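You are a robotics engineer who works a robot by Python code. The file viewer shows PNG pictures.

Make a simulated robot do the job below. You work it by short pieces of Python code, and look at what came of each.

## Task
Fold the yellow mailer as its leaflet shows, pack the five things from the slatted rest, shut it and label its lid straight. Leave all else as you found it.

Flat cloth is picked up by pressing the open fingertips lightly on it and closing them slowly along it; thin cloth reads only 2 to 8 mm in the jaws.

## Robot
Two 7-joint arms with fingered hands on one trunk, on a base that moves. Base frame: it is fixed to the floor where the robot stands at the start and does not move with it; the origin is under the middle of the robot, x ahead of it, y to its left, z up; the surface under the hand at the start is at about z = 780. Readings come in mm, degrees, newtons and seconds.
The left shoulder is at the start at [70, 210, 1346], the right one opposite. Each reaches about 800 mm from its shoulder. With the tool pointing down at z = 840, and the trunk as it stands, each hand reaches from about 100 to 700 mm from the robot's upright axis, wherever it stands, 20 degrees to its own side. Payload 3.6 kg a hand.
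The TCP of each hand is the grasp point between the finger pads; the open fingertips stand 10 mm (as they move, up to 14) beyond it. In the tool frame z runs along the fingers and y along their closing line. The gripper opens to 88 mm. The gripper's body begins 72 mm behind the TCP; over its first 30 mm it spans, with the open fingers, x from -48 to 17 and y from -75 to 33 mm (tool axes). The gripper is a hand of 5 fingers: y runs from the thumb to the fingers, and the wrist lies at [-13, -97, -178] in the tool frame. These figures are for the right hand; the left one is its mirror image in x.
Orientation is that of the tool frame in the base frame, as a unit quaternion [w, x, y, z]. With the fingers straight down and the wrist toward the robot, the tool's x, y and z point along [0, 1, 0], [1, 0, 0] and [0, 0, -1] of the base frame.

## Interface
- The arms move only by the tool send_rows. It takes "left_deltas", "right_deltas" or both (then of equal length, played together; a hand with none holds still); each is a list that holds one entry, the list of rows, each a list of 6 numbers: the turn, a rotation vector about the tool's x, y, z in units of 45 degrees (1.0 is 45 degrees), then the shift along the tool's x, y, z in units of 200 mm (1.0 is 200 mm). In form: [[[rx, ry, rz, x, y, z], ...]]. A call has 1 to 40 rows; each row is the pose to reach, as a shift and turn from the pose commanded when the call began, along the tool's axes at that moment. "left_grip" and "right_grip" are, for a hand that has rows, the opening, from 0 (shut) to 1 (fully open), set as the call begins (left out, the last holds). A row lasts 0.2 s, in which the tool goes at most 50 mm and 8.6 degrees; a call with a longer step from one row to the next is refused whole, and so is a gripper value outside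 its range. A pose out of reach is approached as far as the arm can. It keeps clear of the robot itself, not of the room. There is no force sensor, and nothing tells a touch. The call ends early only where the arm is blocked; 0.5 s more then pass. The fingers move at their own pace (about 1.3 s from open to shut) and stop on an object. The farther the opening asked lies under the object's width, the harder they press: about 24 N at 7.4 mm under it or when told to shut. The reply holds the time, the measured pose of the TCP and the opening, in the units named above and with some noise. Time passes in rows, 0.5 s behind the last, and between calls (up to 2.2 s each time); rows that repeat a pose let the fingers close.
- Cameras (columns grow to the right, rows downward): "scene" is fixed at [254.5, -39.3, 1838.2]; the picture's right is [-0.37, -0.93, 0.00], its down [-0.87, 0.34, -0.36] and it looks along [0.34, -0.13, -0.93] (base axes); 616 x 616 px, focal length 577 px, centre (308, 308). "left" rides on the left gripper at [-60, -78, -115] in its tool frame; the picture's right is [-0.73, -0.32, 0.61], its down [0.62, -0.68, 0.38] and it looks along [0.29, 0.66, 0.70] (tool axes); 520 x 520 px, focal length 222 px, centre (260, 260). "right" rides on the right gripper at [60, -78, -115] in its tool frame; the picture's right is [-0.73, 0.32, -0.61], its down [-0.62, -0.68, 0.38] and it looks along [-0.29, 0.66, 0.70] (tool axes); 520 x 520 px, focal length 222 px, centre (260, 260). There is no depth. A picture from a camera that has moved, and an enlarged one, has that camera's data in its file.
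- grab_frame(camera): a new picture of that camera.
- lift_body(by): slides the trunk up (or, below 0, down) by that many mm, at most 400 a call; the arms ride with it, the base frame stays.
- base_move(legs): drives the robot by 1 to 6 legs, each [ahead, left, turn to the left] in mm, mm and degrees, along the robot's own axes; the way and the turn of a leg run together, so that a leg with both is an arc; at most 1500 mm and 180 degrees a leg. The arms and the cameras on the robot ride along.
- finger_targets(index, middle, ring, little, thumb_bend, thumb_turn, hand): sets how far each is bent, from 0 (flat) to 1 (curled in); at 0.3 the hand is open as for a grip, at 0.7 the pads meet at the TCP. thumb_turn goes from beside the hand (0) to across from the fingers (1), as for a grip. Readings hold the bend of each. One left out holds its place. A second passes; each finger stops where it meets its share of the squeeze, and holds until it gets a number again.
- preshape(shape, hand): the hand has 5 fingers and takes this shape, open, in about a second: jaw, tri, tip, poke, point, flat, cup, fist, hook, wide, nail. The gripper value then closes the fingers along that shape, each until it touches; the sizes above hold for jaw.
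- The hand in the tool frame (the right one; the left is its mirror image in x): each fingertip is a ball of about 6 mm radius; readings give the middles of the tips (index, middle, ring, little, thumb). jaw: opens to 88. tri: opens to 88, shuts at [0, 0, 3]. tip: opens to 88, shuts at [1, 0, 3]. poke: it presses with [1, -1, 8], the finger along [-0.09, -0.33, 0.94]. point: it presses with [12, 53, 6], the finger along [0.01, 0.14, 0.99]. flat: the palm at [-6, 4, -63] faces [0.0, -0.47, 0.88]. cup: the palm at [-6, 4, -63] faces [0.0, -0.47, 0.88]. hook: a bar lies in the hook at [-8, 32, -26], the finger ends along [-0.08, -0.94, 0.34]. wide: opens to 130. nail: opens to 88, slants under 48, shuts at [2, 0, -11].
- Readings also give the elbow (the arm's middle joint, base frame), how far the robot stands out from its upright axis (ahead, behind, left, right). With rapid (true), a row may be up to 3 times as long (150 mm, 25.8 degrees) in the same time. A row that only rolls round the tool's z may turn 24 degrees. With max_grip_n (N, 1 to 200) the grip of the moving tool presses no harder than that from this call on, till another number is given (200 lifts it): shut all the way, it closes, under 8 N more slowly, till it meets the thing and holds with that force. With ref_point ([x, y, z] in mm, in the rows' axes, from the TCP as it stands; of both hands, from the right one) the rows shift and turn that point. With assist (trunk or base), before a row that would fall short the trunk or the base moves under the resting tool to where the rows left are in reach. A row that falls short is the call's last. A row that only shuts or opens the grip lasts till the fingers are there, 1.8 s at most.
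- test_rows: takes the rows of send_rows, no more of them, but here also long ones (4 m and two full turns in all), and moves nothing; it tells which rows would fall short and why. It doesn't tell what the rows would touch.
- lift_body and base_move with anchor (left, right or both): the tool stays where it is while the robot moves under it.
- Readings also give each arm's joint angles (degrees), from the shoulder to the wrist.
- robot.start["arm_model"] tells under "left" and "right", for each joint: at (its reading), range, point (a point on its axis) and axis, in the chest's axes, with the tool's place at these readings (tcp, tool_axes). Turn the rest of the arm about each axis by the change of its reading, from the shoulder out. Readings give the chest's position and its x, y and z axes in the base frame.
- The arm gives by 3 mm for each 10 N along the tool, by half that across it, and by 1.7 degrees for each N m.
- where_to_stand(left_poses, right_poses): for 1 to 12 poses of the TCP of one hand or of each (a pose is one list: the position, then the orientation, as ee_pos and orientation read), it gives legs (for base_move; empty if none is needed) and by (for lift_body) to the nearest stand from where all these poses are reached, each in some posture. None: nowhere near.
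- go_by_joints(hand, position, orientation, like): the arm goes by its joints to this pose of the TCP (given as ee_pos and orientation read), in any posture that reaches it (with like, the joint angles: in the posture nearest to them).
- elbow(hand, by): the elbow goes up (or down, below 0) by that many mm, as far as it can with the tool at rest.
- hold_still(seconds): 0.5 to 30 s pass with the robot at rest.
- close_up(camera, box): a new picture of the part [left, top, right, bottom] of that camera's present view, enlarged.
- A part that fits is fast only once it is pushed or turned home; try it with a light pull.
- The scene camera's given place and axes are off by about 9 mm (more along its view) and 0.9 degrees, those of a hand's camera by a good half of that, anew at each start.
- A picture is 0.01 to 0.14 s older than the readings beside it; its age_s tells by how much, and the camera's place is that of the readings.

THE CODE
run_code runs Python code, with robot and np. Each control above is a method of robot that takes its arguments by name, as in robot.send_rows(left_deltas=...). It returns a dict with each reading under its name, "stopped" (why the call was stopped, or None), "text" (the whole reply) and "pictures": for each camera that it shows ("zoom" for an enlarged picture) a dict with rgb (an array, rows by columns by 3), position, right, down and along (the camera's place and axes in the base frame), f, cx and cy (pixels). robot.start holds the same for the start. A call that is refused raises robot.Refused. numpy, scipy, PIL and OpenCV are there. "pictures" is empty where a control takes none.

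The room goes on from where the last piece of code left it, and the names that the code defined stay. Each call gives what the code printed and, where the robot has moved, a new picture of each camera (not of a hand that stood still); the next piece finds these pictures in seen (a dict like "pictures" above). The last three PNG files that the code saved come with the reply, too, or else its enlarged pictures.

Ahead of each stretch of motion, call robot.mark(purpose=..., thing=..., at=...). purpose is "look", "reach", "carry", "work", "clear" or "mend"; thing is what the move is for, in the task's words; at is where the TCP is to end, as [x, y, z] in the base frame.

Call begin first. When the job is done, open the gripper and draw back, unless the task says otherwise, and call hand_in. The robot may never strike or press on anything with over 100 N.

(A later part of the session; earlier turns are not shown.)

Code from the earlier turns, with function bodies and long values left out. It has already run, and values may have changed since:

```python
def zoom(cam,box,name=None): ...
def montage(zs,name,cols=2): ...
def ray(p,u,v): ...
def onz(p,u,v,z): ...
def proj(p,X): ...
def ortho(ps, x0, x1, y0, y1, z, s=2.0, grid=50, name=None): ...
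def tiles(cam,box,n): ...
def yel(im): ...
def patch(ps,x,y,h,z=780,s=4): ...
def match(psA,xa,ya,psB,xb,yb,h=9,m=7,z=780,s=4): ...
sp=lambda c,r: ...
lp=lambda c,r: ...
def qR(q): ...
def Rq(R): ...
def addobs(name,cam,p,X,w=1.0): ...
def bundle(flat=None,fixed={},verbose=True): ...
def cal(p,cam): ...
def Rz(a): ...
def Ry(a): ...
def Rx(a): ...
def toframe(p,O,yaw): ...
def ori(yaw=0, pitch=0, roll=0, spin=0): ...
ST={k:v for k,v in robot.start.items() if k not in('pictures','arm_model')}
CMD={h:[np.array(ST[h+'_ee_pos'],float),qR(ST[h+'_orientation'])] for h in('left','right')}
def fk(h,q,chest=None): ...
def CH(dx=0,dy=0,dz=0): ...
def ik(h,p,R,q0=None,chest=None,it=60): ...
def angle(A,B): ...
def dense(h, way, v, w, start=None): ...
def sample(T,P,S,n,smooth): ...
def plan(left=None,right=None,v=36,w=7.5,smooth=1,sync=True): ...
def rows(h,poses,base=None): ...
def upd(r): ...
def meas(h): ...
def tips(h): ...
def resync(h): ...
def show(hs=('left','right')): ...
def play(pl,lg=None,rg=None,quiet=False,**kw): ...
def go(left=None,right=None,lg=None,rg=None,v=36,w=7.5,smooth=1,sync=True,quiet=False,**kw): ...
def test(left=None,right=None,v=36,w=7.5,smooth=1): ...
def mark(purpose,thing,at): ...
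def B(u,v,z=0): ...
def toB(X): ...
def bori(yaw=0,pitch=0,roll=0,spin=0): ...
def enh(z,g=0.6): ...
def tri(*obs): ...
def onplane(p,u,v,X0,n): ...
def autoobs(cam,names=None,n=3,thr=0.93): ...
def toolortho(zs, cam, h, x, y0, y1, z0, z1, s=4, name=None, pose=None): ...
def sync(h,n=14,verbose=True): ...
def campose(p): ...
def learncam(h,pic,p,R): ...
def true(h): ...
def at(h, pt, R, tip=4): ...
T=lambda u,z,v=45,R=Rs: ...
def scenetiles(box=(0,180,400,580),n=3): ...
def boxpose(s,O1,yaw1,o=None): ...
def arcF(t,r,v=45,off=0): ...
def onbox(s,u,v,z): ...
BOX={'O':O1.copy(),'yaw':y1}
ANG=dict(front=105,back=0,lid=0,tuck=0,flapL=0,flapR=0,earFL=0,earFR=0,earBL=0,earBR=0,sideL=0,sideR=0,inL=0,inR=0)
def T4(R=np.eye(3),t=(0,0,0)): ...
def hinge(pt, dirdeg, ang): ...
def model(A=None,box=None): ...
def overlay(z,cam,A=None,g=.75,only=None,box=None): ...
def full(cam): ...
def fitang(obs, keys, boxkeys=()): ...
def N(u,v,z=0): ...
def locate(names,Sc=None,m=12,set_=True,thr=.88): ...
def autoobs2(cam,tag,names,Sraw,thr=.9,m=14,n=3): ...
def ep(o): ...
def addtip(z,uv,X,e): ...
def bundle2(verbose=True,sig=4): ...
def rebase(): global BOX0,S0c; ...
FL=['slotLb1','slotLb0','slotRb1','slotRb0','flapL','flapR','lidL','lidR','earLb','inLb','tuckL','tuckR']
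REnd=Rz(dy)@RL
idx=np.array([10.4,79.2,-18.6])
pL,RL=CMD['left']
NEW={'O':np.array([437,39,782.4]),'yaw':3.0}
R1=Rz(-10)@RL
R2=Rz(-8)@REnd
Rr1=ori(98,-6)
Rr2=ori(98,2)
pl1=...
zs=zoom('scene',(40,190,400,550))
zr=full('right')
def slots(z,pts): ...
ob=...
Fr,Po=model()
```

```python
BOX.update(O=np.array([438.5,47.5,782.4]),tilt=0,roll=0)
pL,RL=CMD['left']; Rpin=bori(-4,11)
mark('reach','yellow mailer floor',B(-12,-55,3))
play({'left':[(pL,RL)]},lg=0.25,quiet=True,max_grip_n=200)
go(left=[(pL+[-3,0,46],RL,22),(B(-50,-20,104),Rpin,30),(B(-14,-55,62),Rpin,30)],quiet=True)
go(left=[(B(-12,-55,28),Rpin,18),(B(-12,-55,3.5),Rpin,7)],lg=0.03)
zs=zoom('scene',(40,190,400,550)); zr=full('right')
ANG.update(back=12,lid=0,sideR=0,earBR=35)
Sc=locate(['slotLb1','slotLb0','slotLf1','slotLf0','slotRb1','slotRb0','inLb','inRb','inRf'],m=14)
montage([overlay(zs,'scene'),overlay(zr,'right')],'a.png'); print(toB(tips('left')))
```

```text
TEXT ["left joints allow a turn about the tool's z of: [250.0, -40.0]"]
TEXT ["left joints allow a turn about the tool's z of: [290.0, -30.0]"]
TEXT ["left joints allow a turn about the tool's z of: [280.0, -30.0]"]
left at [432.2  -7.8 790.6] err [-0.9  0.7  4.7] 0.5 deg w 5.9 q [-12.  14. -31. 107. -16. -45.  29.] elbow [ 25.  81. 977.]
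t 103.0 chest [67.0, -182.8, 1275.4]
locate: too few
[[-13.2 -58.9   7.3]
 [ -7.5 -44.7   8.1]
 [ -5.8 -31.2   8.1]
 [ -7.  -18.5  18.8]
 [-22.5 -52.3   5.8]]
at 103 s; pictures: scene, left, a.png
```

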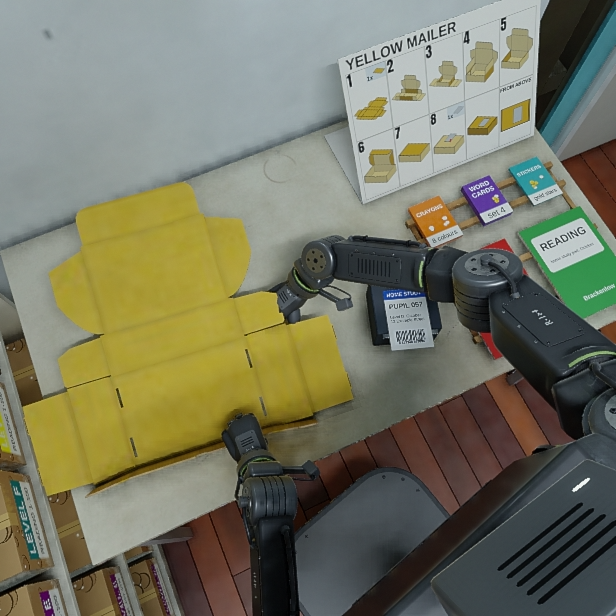

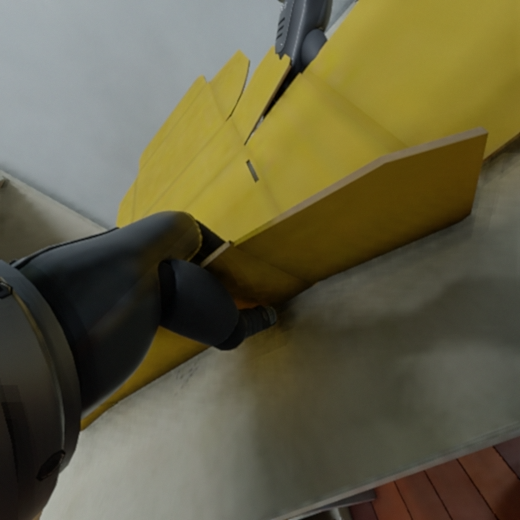

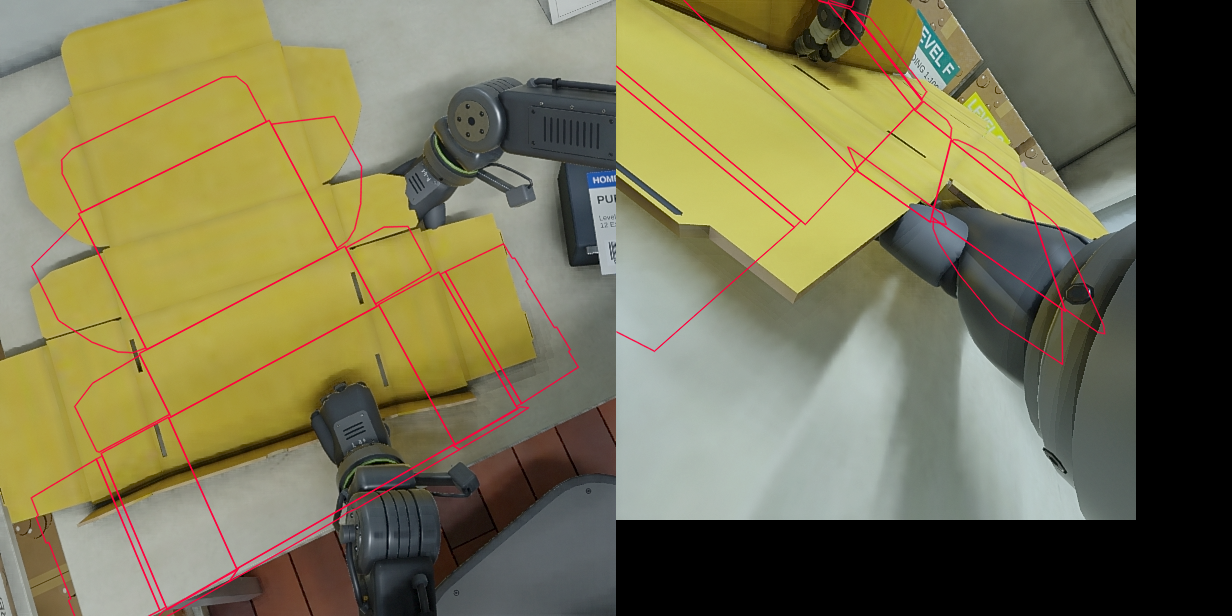

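```python
ob=slots(zs,[(353,273),(361,302),(378,354),(385,385),(132,340),(140,371),(157,424),(164,456)])
ob+=[(zs,'scene',(493,215),'inR',(72.5,79.5)),(zs,'scene',(537,358),'inR',(72.5,-79.5)),(zr,'right',(798-616,293),'inR',(72.5,79.5)),
 (zs,'scene',(344,51),'flapR',(66.5,136)),(zs,'scene',(17,143),'flapL',(66.5,-136)),(zs,'scene',(275,39),'lid',(165,-113.5)),(zs,'scene',(69,96),'lid',(165,113.5)),
 (zr,'right',(795-616,66),'floor',(-62.4,-119)),(zr,'right',(830-616,89),'floor',(-27.6,-119)),(zr,'right',(890-616,132),'floor',(27.6,-119)),(zr,'right',(925-616,156),'floor',(62.4,-119)),
 (zs,'scene',(404,177),'earBR',(81,57)),(zs,'scene',(31,289),'earBL',(81,-57))]
BOX.update(O=np.array([510,80,790.]),yaw=-5)
fitang(ob,['back','lid','sideR','earBR'],['x','y','z','yaw','tilt','roll'])
Fr,Po=model()
for n in('floor','back','inL'): print(n,Po[n].round().tolist())
for h in('left','right'): print((np.linalg.inv(Fr['floor'])@np.c_[tips(h),np.ones(5)].T).T[:,:3])
montage([overlay(zs,'scene'),overlay(zr,'right'),enh(zoom('scene',(0,360,160,520))),enh(zoom('right',(150,0,310,160)),.6)],'a.png')
```

```text
{'back': -3.2, 'lid': 2.1, 'sideR': 6.4, 'earBR': 15.8} {'O': array([520.8,  71.8, 805.9]), 'yaw': np.float64(-4.783942782460867), 'tilt': np.float64(-17.712403942030072), 'roll': np.float64(-1.3678955971897442)} res [0.7 2.6 1.5 1.8 0.6 1.2 1.6 1.1 1.7 0.9 0.8 2.8 2.6 3.3 2.6 0.2 1.1 0.6 2.5 0.2 0.9]
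floor [[429.0, -45.0, 783.0], [451.0, 202.0, 777.0], [613.0, 189.0, 829.0], [590.0, -59.0, 835.0]]
back [[590.0, -56.0, 835.0], [663.0, -63.0, 853.0], [685.0, 180.0, 848.0], [613.0, 186.0, 829.0]]
inL [[618.0, 271.0, 826.0], [622.0, 343.0, 824.0], [603.0, 345.0, 818.0], [602.0, 347.0, 817.0], [576.0, 350.0, 809.0], [575.0, 347.0, 809.0], [518.0, 352.0, 790.0], [517.0, 355.0, 790.0], [490.0, 357.0, 782.0], [489.0, 354.0, 781.0], [471.0, 356.0, 775.0], [461.0, 284.0, 776.0]]
[[-82.1 -91.6   7. ]
 [-79.3 -76.6   7.3]
 [-80.2 -63.    8. ]
 [-80.5 -51.1  19.6]
 [-92.5 -87.1   8.9]]
[[  69.1 -123.4  -42.6]
 [  83.7 -110.8  -49.7]
 [ 102.7 -112.7  -51.5]
 [ 127.3 -128.4  -51. ]
 [  65.9 -178.   -25.2]]
at 103 s; pictures: a.png
```

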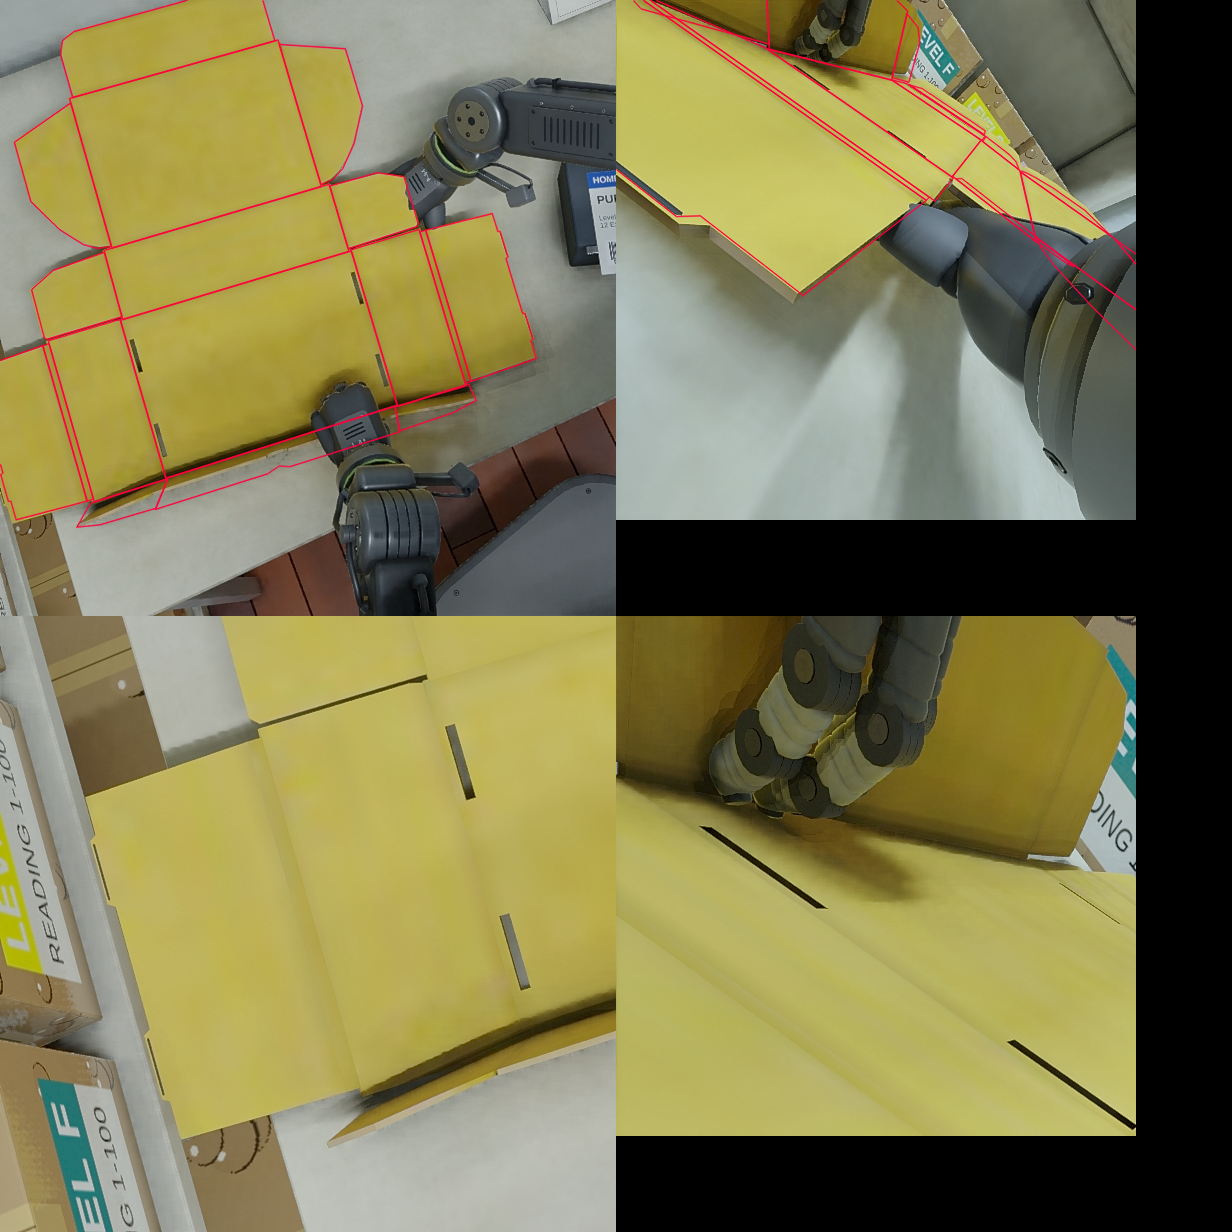

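```python
pL,RL=meas('left'); pR,RR=CMD['right']
tgt=np.array([356,-52,pL[2]+1]); Rl=Rz(-4)@CMD['left'][1]
mark('mend','yellow mailer',tgt)
go(left=[(pL+[-6,-3,4],CMD['left'][1],6),(tgt+[0,0,3],Rl,10),(tgt,Rl,5)],right=[(pR+[0,-18,0],RR,2)])
zs=zoom('scene',(40,190,400,550)); zr=full('right')
montage([enh(zs),enh(zr)],'a.png'); print(ST['left_fingertips'],ST['right_fingertips'])
```

```text
TEXT ["left joints allow a turn about the tool's z of: [270.0, -20.0]", "right joints allow a turn about the tool's z of: [20.0, -20.0]"]
left at [355.6 -53.3 792.4] err [-0.4 -1.3  0.8] 0.2 deg w 1.6 q [-25.  14. -34. 116. -25. -43.  29.] elbow [-47.  64. 994.]
right at [ 609.2 -152.6  768.4] err [-0.4  0.9 -0.1] 0.2 deg w 41.6 q [ 50.  26. -79.  51. 110. -46. -82.] elbow [ 434. -407. 1092.]
t 106.0 chest [68.3, -183.0, 1275.2]
[[-6.4, 3.6, 3.1], [9.1, 4.5, 3.0], [22.7, 5.0, 0.5], [35.4, 1.0, -9.8], [-0.2, -10.3, 2.9]] [[9.5, 79.9, -18.8], [-9.1, 88.3, -15.9], [-26.8, 82.3, -20.2], [-45.9, 62.2, -29.2], [30.0, 31.2, -38.6]]
at 106 s; pictures: scene, right, left, a.png
```

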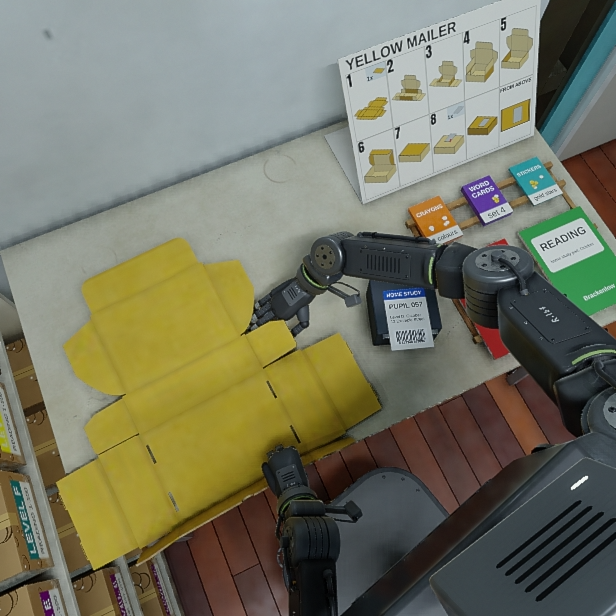

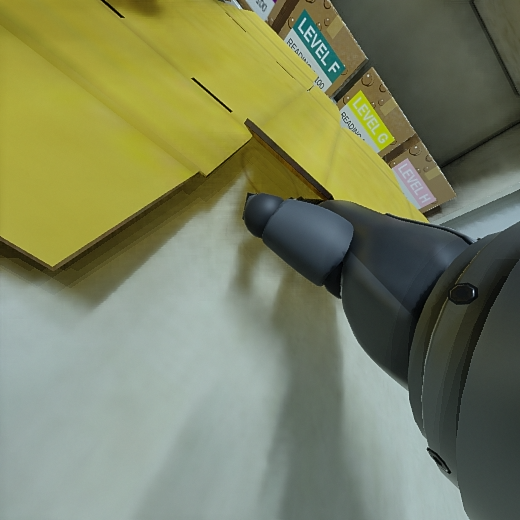

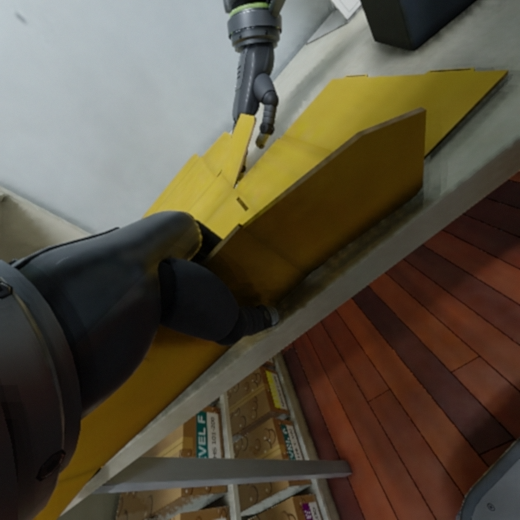

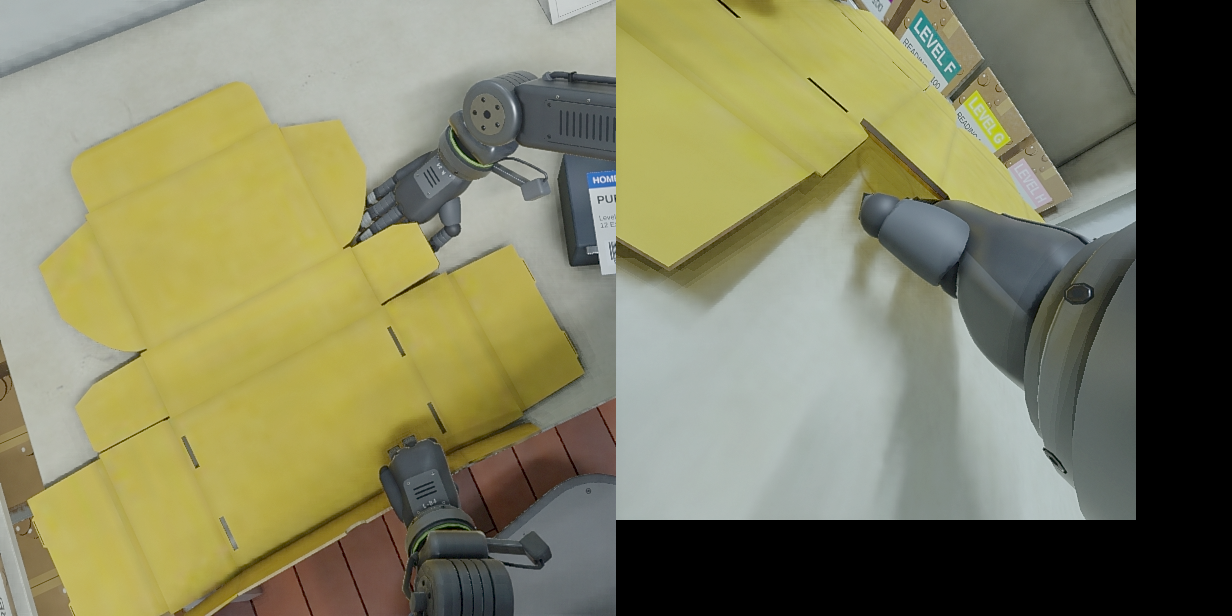

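```python
ob=slots(zs,[(389,328),(404,356),(429,404),(444,432),(184,436),(197,467),(222,517),(236,549)])
ob+=[(zs,'scene',(511,245),'inR',(72.5,79.5)),(zs,'scene',(584,372),'inR',(72.5,-79.5)),(zr,'right',(55,267),'inR',(72.5,79.5)),
 (zs,'scene',(339,121),'flapR',(66.5,136)),(zs,'scene',(41,268),'flapL',(66.5,-136)),(zs,'scene',(279,126),'lid',(165,-113.5)),(zs,'scene',(87,222),'lid',(165,113.5)),
 (zr,'right',(124,17),'floor',(-27.6,-119)),(zr,'right',(192,78),'floor',(27.6,-119)),(zr,'right',(231,111),'floor',(62.4,-119)),
 (zs,'scene',(418,223),'earBR',(81,57)),(zr,'right',(332,197),'earBR',(81,57)),(zs,'scene',(76,407),'earBL',(81,-57))]
BOX.update(O=np.array([437,40,790.]),yaw=6,tilt=-6)
fitang(ob,['back','lid','sideR','earBR'],['x','y','z','yaw','tilt','roll'])
Fr,Po=model()
for n in('floor','back','flapL','tuck'): print(n,Po[n].round().tolist())
for h in('left','right'): print((np.linalg.inv(Fr['floor'])@np.c_[tips(h),np.ones(5)].T).T[:,:3])
ANG['front']=70
montage([overlay(zs,'scene'),overlay(full('left'),'left')],'a.png')
```

```text
{'back': 1.9, 'lid': -7.5, 'sideR': 0.3, 'earBR': 21.6} {'O': array([431.2,  44.9, 792.3]), 'yaw': np.float64(6.346053913319371), 'tilt': np.float64(-7.073653017444384), 'roll': np.float64(-1.5490188641788152)} res [0.7 0.5 0.8 1.4 1.7 1.4 1.2 0.6 1.7 2.  1.2 2.2 2.1 2.6 3.9 0.4 1.5 2.4 1.  1.4 1.2]
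floor [[361.0, -88.0, 785.0], [334.0, 159.0, 778.0], [502.0, 178.0, 799.0], [528.0, -70.0, 806.0]]
back [[528.0, -67.0, 806.0], [602.0, -59.0, 818.0], [576.0, 184.0, 811.0], [502.0, 175.0, 799.0]]
flapL [[578.0, 176.0, 812.0], [579.0, 190.0, 811.0], [586.0, 203.0, 811.0], [605.0, 225.0, 811.0], [640.0, 249.0, 812.0], [705.0, 256.0, 813.0], [735.0, 193.0, 816.0]]
tuck [[764.0, -29.0, 822.0], [812.0, -24.0, 823.0], [825.0, -16.0, 823.0], [830.0, -2.0, 823.0], [811.0, 177.0, 818.0], [803.0, 190.0, 818.0], [789.0, 195.0, 817.0], [741.0, 190.0, 816.0]]
[[-82.4 -96.3   5.4]
 [-79.5 -81.1   5.7]
 [-77.4 -67.7   8.3]
 [-80.4 -54.5  18.4]
 [-95.3 -88.4   4.7]]
[[ 141.9 -136.4  -23.9]
 [ 159.7 -127.3  -28.5]
 [ 178.  -132.9  -26.8]
 [ 198.5 -152.9  -21.4]
 [ 125.2 -186.9   -4.8]]
at 106 s; pictures: a.png
```

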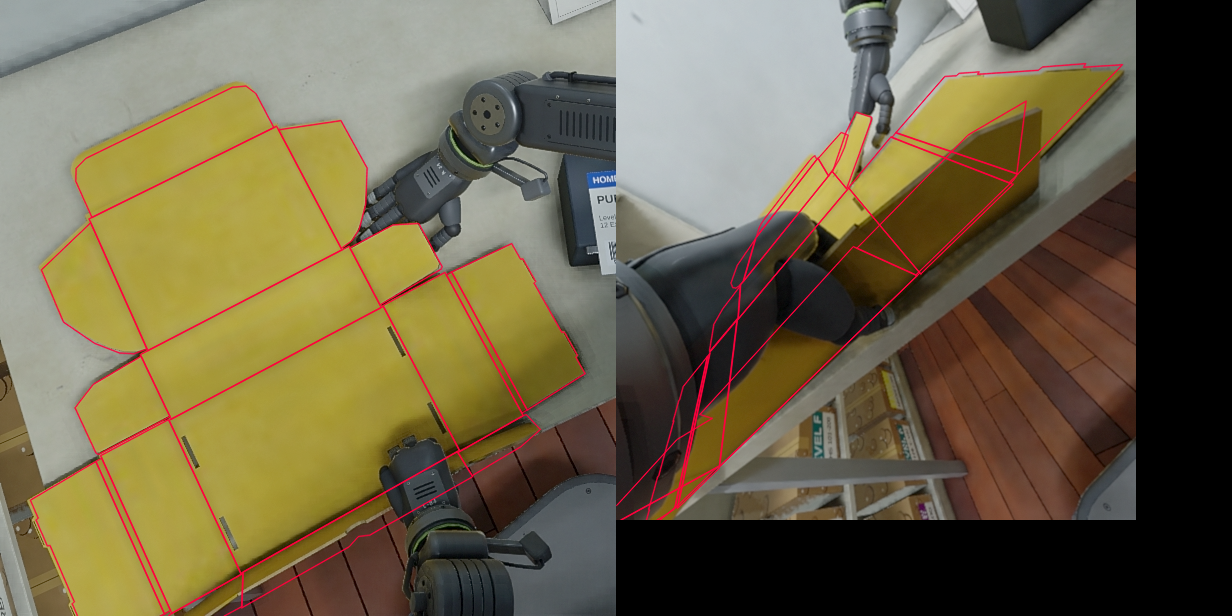

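```python
BOX.update(O=np.array([431.5,45,782.4]),tilt=0,roll=0)
Rr=bori(93,3)
mark('reach','yellow mailer back wall',at('right',B(148,-106,8),Rr,idx))
go(right=[(at('right',B(148,-106,8),Rr,idx),Rr,8)],quiet=True)
pL,RL=CMD['left']; Rpin=bori(-4,11)
mark('clear','yellow mailer front wall',B(-104,-75,138))
play({'left':[(pL+[0,0,2],RL),(pL+[0,0,4],RL),(pL+[-1,0,6],RL)]},lg=0.5,quiet=True)
go(left=[(B(-102,-86,70),Rpin,20),(B(-100,-78,138),Rpin,26)])
zs=zoom('scene',(40,190,400,550)); zr=full('right')
montage([enh(zs),enh(zr)],'a.png'); print(ST['left_fingertips'],ST['right_fingertips'])
```

```text
TEXT ["right joints allow a turn about the tool's z of: [20.0, -10.0]"]
TEXT ["left joints allow a turn about the tool's z of: [270.0, -20.0]"]
TEXT ["left joints allow a turn about the tool's z of: [300.0, -20.0]"]
left at [340.8 -45.4 919.8] err [ 0.1 -1.8 -0.6] 0.1 deg w 42.8 q [-28.  13. -36. 142. -24. -67.  22.] elbow [-56.  59. 996.]
t 111.2 chest [68.2, -182.8, 1274.8]
[[-5.4, 28.0, 3.4], [8.6, 28.3, 3.4], [22.6, 28.9, 0.7], [35.1, 30.1, -11.7], [0.9, -28.6, 2.9]] [[9.5, 79.9, -18.8], [-9.1, 88.3, -15.9], [-26.8, 82.3, -20.2], [-45.9, 62.2, -29.2], [30.0, 31.2, -38.6]]
at 111 s; pictures: scene, right, left, a.png
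```

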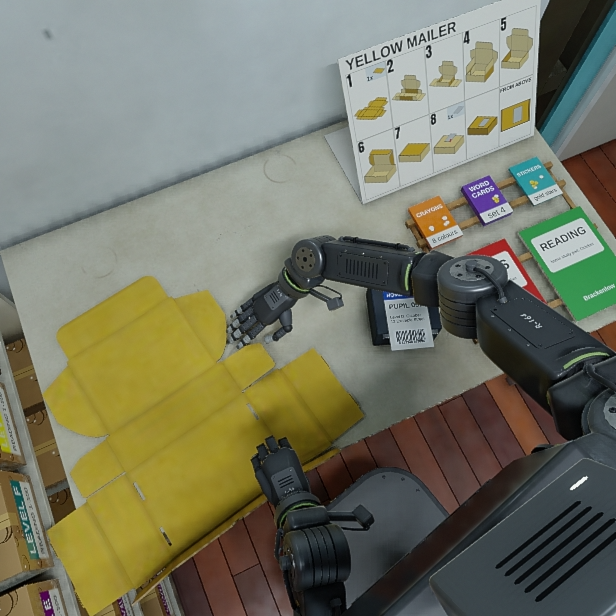

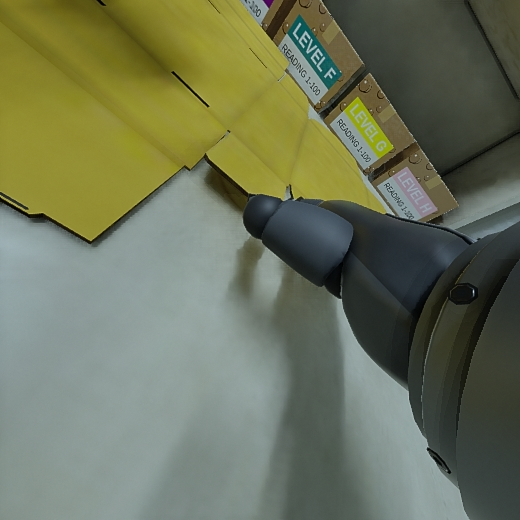

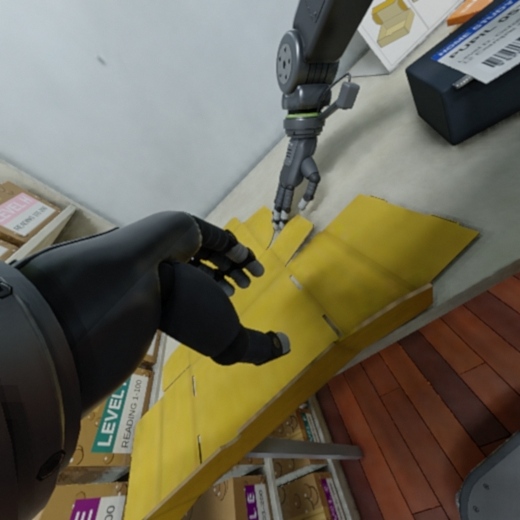

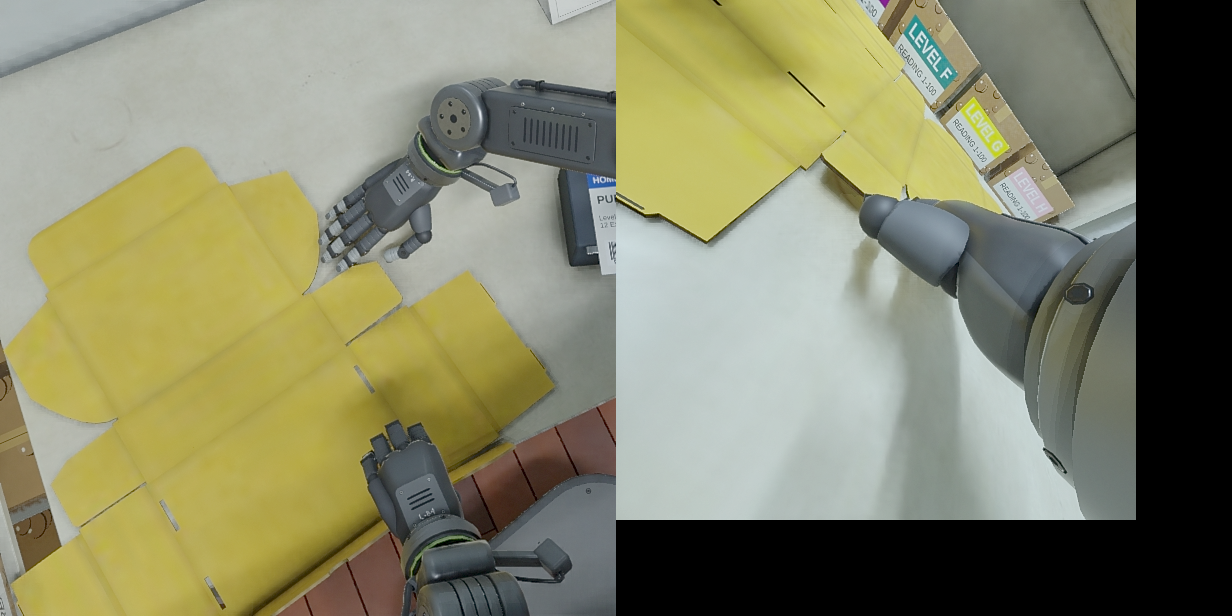

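```python
zl=full('left')
ob=slots(zs,[(357,366),(374,392),None,None,(162,501),(177,530),(207,577),(223,608)])
ob+=[(zs,'scene',(469,271),'inR',(72.5,79.5)),(zs,'scene',(555,384),'inR',(72.5,-79.5)),(zr,'right',(91,241),'inR',(72.5,79.5)),
 (zs,'scene',(287,171),'flapR',(66.5,136)),(zs,'scene',(6,343),'flapL',(66.5,-136)),(zs,'scene',(226,181),'lid',(165,-113.5)),(zs,'scene',(47,294),'lid',(165,113.5)),
 (zr,'right',(173,72),'floor',(27.6,-119)),(zr,'right',(208,106),'floor',(62.4,-119)),
 (zs,'scene',(377,262),'earBR',(81,57)),(zr,'right',(207,152),'earBR',(81,5)),(zl,'left',(313,224),'earBR',(81,5)),(zs,'scene',(55,483),'earBL',(81,-57))]
ANG.update(back=0,lid=0,sideR=0); BOX.update(O=np.array([400,80,782.4]),yaw=12,tilt=0,roll=0)
fitang(ob,['earBR'],['x','y','yaw'])
Fr,Po=model()
for n in('floor','back','inL','front'): print(n,Po[n].round().tolist())
for h in('left','right'): print((np.linalg.inv(Fr['floor'])@np.c_[tips(h),np.ones(5)].T).T[:,:3])
ANG['front']=78
montage([overlay(zoom('scene',(20,256,380,616)),'scene'),overlay(zl,'left'),enh(zoom('scene',(10,480,146,616))),enh(zoom('left',(220,170,340,290)))],'a.png')
```

```text
{'earBR': 13.2} {'O': array([397.7,  82. , 782.4]), 'yaw': np.float64(12.883660422425933), 'tilt': 0, 'roll': 0} res [1.  0.3 1.7 1.4 1.5 0.7 1.3 3.4 2.8 2.6 6.7 1.5 1.1 0.8 1.  2.3 0.8 0.3 3.7]
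floor [[343.0, -58.0, 782.0], [287.0, 184.0, 782.0], [453.0, 222.0, 782.0], [508.0, -20.0, 782.0]]
back [[508.0, -18.0, 782.0], [581.0, -1.0, 782.0], [527.0, 237.0, 782.0], [453.0, 220.0, 782.0]]
inL [[433.0, 302.0, 782.0], [413.0, 372.0, 782.0], [394.0, 367.0, 782.0], [392.0, 370.0, 782.0], [365.0, 363.0, 782.0], [365.0, 361.0, 782.0], [306.0, 347.0, 782.0], [305.0, 349.0, 782.0], [277.0, 343.0, 782.0], [277.0, 341.0, 782.0], [258.0, 336.0, 782.0], [271.0, 265.0, 782.0]]
front [[288.0, 182.0, 782.0], [263.0, 176.0, 853.0], [287.0, 68.0, 853.0], [293.0, 58.0, 843.0], [292.0, 47.0, 853.0], [317.0, -62.0, 853.0], [342.0, -56.0, 782.0]]
[[ -57.2 -121.9  139.4]
 [ -54.4 -108.2  139.4]
 [ -51.7  -94.5  142.1]
 [ -50.6  -81.9  154.5]
 [-110.8 -105.6  129.2]]
[[ 160.8 -164.7    8.9]
 [ 179.9 -157.4    6.3]
 [ 197.2 -164.8   10.2]
 [ 215.  -186.5   18. ]
 [ 137.3 -213.    26.3]]
at 111 s; pictures: a.png
```

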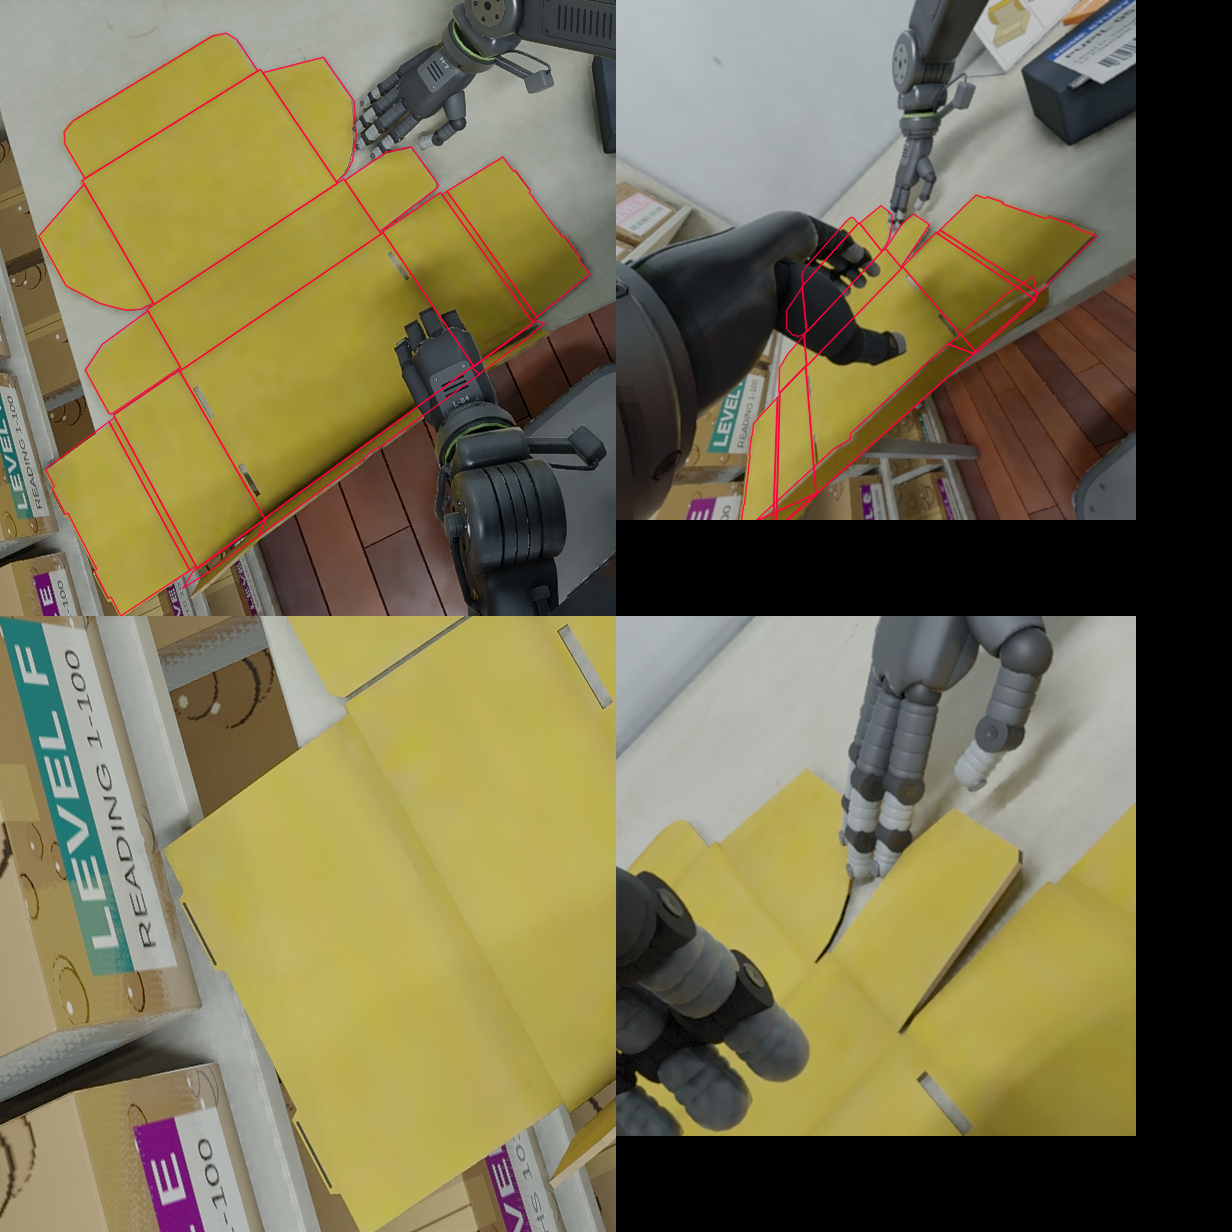

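```python
pR,RR=CMD['right']
Rp=bori(-6,13); g=np.array([-97.5,25,50])
NEW={'O':np.array([404,36,782.4]),'yaw':2.2}
Rr=ori(101,-5)
Lw=[(B(-106,5,112),Rp,30),(B(-106,25,88),Rp,22),(B(*g),Rp,14)]
Rw=[(pR+[10,-4,4],RR,8),(pR+[8,-8,42],RR,14),(at('right',N(116,-88,45),Rr,idx),Rr,14)]
Rq_=ori(NEW['yaw']-6-5,13)
test(left=Lw+[(N(*g),Rq_)],right=Rw)
mark('mend','yellow mailer front wall',B(*g))
go(left=Lw,right=Rw,sync=False,quiet=True)
play({'left':[tuple(CMD['left'])]},lg=0,quiet=True)
print(ST['left_fingertips'])
mark('mend','yellow mailer',N(*g))
go(left=[(N(*g)+[0,0,1],Rq_,5)],w=2.5)
BOX.update(O=NEW['O'].copy(),yaw=NEW['yaw']+2)
Sc=locate(FL,m=22)
montage([overlay(zoom('scene',(20,220,380,580)),'scene'),overlay(full('right'),'right')],'a.png')
```

```text
12 rows; every row is in reach
left fingertips at the last pose, as now bent (base frame): [[333.0, 47.0, 834.0], [335.0, 62.0, 835.0], [337.0, 75.0, 838.0], [338.0, 88.0, 849.0], [279.0, 61.0, 823.0]]
right fingertips at the last pose, as now bent (base frame): [[523.0, -47.0, 828.0], [540.0, -36.0, 824.0], [559.0, -38.0, 829.0], [581.0, -53.0, 839.0], [512.0, -97.0, 851.0]]
TEXT ["left joints allow a turn about the tool's z of: [250.0, -40.0]", "right joints allow a turn about the tool's z of: [90.0, -70.0]"]
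TEXT ["left joints allow a turn about the tool's z of: [250.0, -40.0]"]
[[-5.0, 4.0, 3.8], [10.2, 3.8, 1.6], [24.0, 1.2, 1.9], [36.5, 1.1, -10.2], [-0.4, -6.5, 2.0]]
TEXT ["left joints allow a turn about the tool's z of: [240.0, -50.0]"]
left at [304.5  56.3 831.9] err [-1.1 -0.9 -1.5] 0.1 deg w 0.3 q [-35.  42. -22. 129.  -5. -32.  30.] elbow [ -91.  197. 1065.]
t 118.6 chest [67.7, -181.4, 1275.0]
locate: no pair
at 119 s; pictures: scene, right, left, a.png
```

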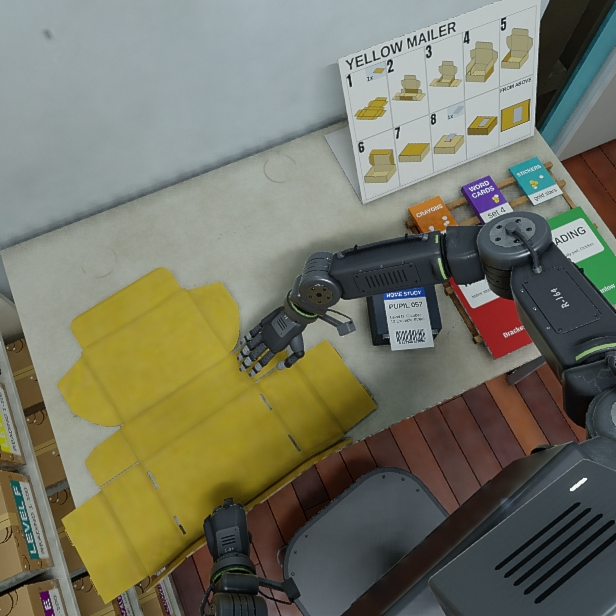

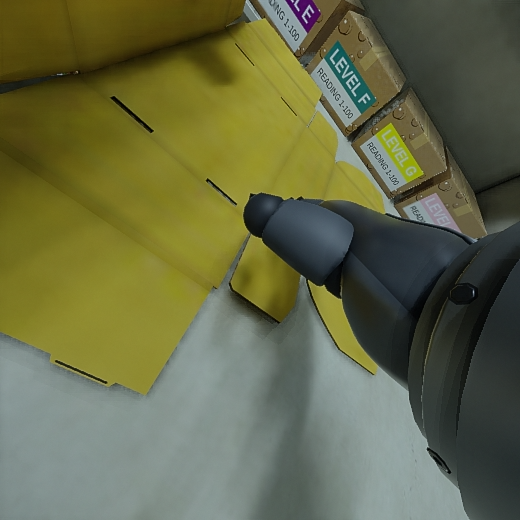

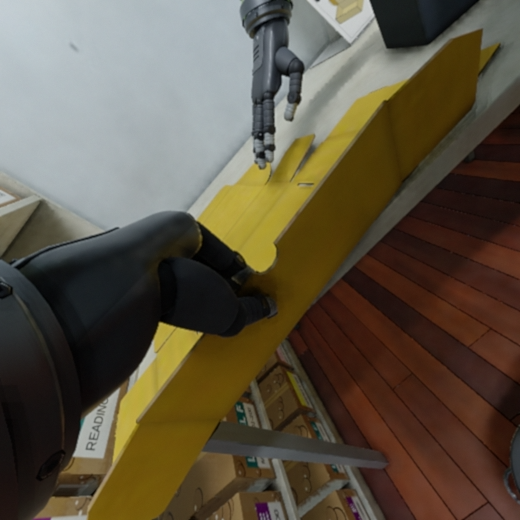

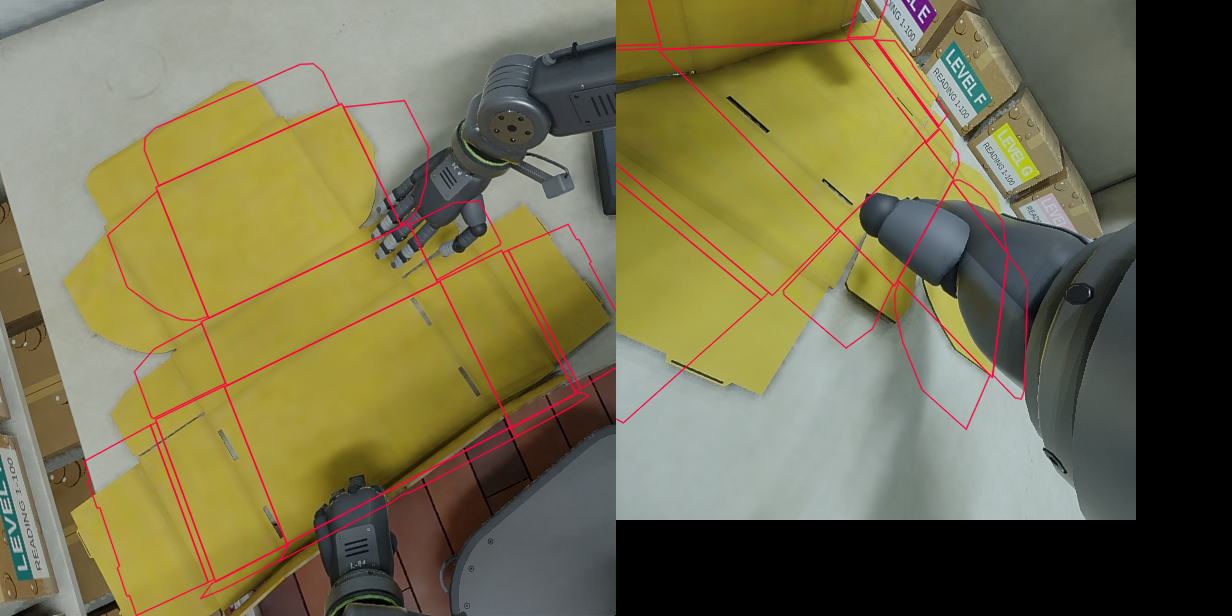

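```python
BOX.update(O=np.array([404,55,782.4]),yaw=12)
Sc=locate(FL,Sc,m=14)
cur={'O':BOX['O'].copy(),'yaw':BOX['yaw']}; piv=meas('left')[0].copy(); piv[2]=782.4; gb=toB(piv); print(gb)
def swung(y,u,v,z): return piv+Rz(y)@(np.array([u,v,z])-gb)
Rr=ori(100,-6)
y0=cur['yaw']
Rw=[(at('right',swung(y0,104,-232,42),Rr,idx),Rr,24),(at('right',swung(y0,96,-234,16),Rr,idx),Rr,14),(at('right',swung(y0,93,-234,5),Rr,idx),Rr,7),(at('right',swung(y0,86,-234,5),Rr,idx),Rr,6),(at('right',swung(2.0,86,-234,5),Rr,idx),Rr,8)]
test(right=Rw)
for w_ in Rw: p=w_[0]; print('cam',p+Rr@[60,-78,-115],'flange',p+Rr@[-13,-57,-92],'thumb',p+Rr@[40,15,-42],'mid',p+Rr@[-9,88.3,-15.9])
```

```text
locate 12 of 12 rms 0.32 {'O': array([405.1,  54.5, 782.4]), 'yaw': np.float64(12.831107705552506), 'tilt': 0, 'roll': 0}
[-97.7  24.1   0. ]
18 rows; every row is in reach
right fingertips at the last pose, as now bent (base frame): [[497.0, -195.0, 788.0], [515.0, -184.0, 784.0], [533.0, -186.0, 789.0], [555.0, -201.0, 800.0], [485.0, -244.0, 812.0]]
cam [ 534.6 -301.2  936.7] flange [ 603.3 -270.3  911.6] thumb [ 539.6 -214.2  854.4] mid [ 575.6 -136.6  820.8]
cam [ 527.3 -304.9  910.7] flange [ 595.9 -274.1  885.6] thumb [ 532.2 -217.9  828.4] mid [ 568.3 -140.3  794.8]
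cam [ 524.3 -305.6  899.7] flange [ 593.  -274.7  874.6] thumb [ 529.3 -218.6  817.4] mid [ 565.4 -141.   783.8]
cam [ 517.5 -307.2  899.7] flange [ 586.2 -276.3  874.6] thumb [ 522.5 -220.1  817.4] mid [ 558.5 -142.5  783.8]
cam [ 473.7 -347.8  899.7] flange [ 542.4 -317.   874.6] thumb [ 478.6 -260.8  817.4] mid [ 514.7 -183.2  783.8]
at 119 s; pictures: scene
```

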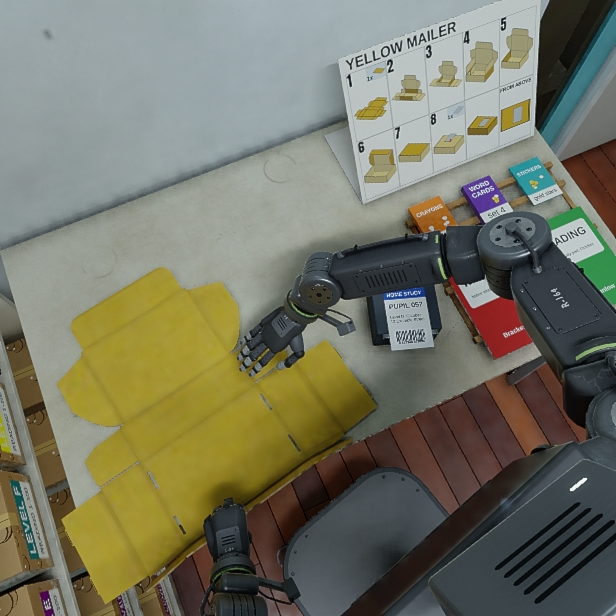

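```python
Rr=ori(101,-5)
Rw=[(at('right',swung(y0,165,-168,42),Rr,idx),Rr,22),(at('right',swung(y0,169,-168,8),Rr,idx),Rr,12),(at('right',swung(y0,161.5,-167,7.5),Rr,idx),Rr,6),(at('right',swung(7,161.5,-167,7.5),ori(98,-5),idx),ori(98,-5),8),(at('right',swung(1.5,161.5,-167,7.5),ori(95,-5),idx),ori(95,-5),8)]
test(right=Rw)
p,R=Rw[-1][:2]; print('cam',p+R@[60,-78,-115],'flange',p+R@[-13,-57,-92],'thumb',p+R@[40,15,-42],'base',p+R@[20,-25,-65])
mark('mend','yellow mailer',Rw[-1][0])
go(right=Rw)
BOX.update(O=swung(2.5,0,0,0),yaw=2.5)
Sc=locate(FL,m=22)
montage([overlay(zoom('scene',(20,220,380,580)),'scene'),overlay(full('left'),'left')],'a.png')
```

```text
18 rows; every row is in reach
right fingertips at the last pose, as now bent (base frame): [[569.0, -127.0, 790.0], [587.0, -118.0, 787.0], [605.0, -122.0, 791.0], [626.0, -139.0, 802.0], [552.0, -176.0, 814.0]]
cam [ 532.2 -279.9  899.6] flange [ 603.2 -254.7  874.9] thumb [ 544.6 -192.2  818.8] base [ 567.8 -228.1  845.2]
TEXT ["right joints allow a turn about the tool's z of: [10.0, -60.0]"]
right at [ 584.5 -206.7  778.2] err [-1.5  0.5 -0.1] 0.2 deg w 42.0 q [ 53.  38. -89.  71. 101. -40. -63.] elbow [ 436. -471. 1120.]
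t 122.7 chest [67.7, -182.5, 1275.2]
locate 12 of 12 rms 0.28 {'O': array([402.6,  36.6, 782.4]), 'yaw': np.float64(2.137224877356674), 'tilt': 0, 'roll': 0}
at 123 s; pictures: scene, right, a.png
```

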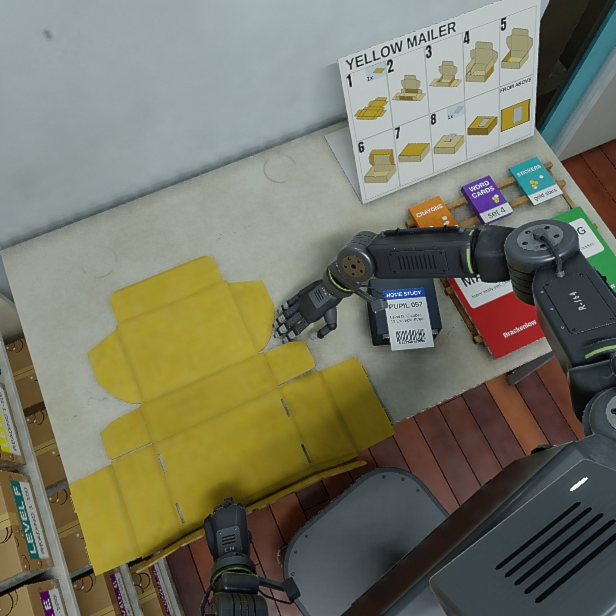

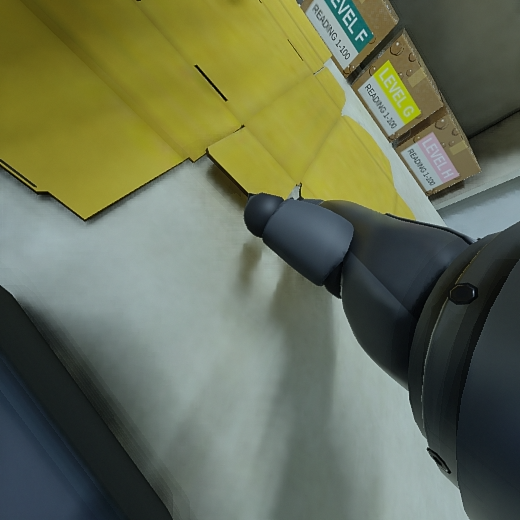

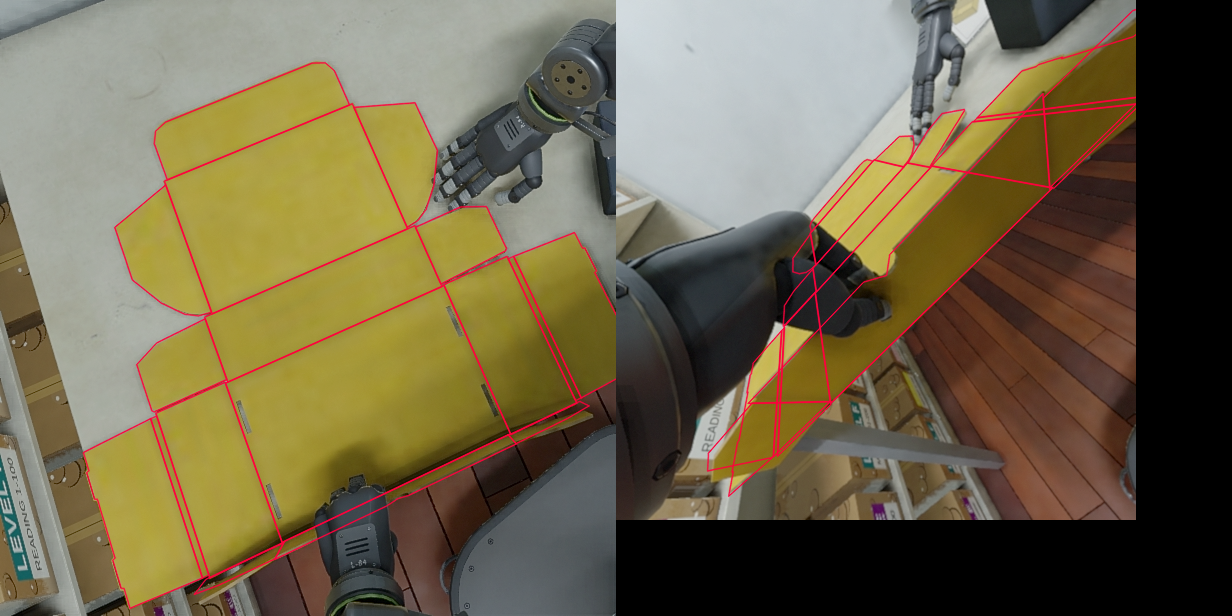

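```python
Rr=bori(96,-4)
Rw=[(at('right',B(168,-166,34),Rr,idx),Rr,14),(at('right',B(114,-82,26),Rr,idx),Rr,26),(at('right',B(113,-82,1.5),Rr,idx),Rr,8)]
pL,RL=CMD['left']; gb=toB(pL); rr=np.hypot(gb[0]-85,gb[2]+1); a0=np.degrees(np.arctan2(gb[2]+1,85-gb[0]))
def floorarc(a): return B(85-rr*np.cos(np.radians(a0+a)),gb[1],-1+rr*np.sin(np.radians(a0+a)))
def floorR(a): return Rz(BOX['yaw'])@Ry(a*.48)@Rz(-BOX['yaw'])@RL
Lw=[(floorarc(a),floorR(a),20) for a in(8,16,24,32,40,49,58)]
test(left=Lw); test(right=Rw)
mark('reach','yellow mailer back wall',Rw[-1][0])
go(right=Rw); print(toB(tips('right')))
mark('work','yellow mailer back wall',Lw[-1][0])
go(left=Lw); print(toB(tips('right')),ST['stands out'])
montage([enh(zoom('scene',(20,220,380,580))),enh(full('right'))],'a.png')
```

```text
11 rows; every row is in reach
left fingertips at the last pose, as now bent (base frame): [[438.0, 56.0, 958.0], [439.0, 70.0, 957.0], [438.0, 86.0, 959.0], [443.0, 98.0, 968.0], [430.0, 63.0, 961.0]]
10 rows; every row is in reach
right fingertips at the last pose, as now bent (base frame): [[519.0, -40.0, 784.0], [536.0, -29.0, 781.0], [555.0, -33.0, 785.0], [577.0, -50.0, 796.0], [505.0, -90.0, 807.0]]
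TEXT ["right joints allow a turn about the tool's z of: [10.0, -60.0]"]
right at [ 542.  -119.8  773.9] err [ 1.7 -0.7  3. ] 0.7 deg w 42.0 q [ 54.  29. -93.  72.  93. -36. -52.] elbow [ 441. -422. 1106.]
t 125.1 chest [66.3, -181.3, 1276.2]
[[ 115.6  -82.1    5.7]
 [ 132.2  -68.9    5.4]
 [ 151.4  -75.8    6.8]
 [ 172.5  -93.3   16.9]
 [ 100.2 -131.5   28.3]]
TEXT ["left joints allow a turn about the tool's z of: [120.0, -120.0]"]
left at [432.5  63.8 962.9] err [-2.3  1.7  0.3] 0.7 deg w 0.3 q [ 39.  47. -54. 122.  50. -82.  38.] elbow [ 166.  284. 1112.]
t 128.0 chest [66.8, -180.0, 1275.1]
[[ 115.1  -80.2    5. ]
 [ 134.4  -66.5    4.7]
 [ 151.3  -73.6    6.3]
 [ 172.2  -91.2   16.4]
 [  99.6 -128.8   27.5]] [537.0, 267.0, 495.0, 402.0]
at 128 s; pictures: scene, right, left, a.png
```

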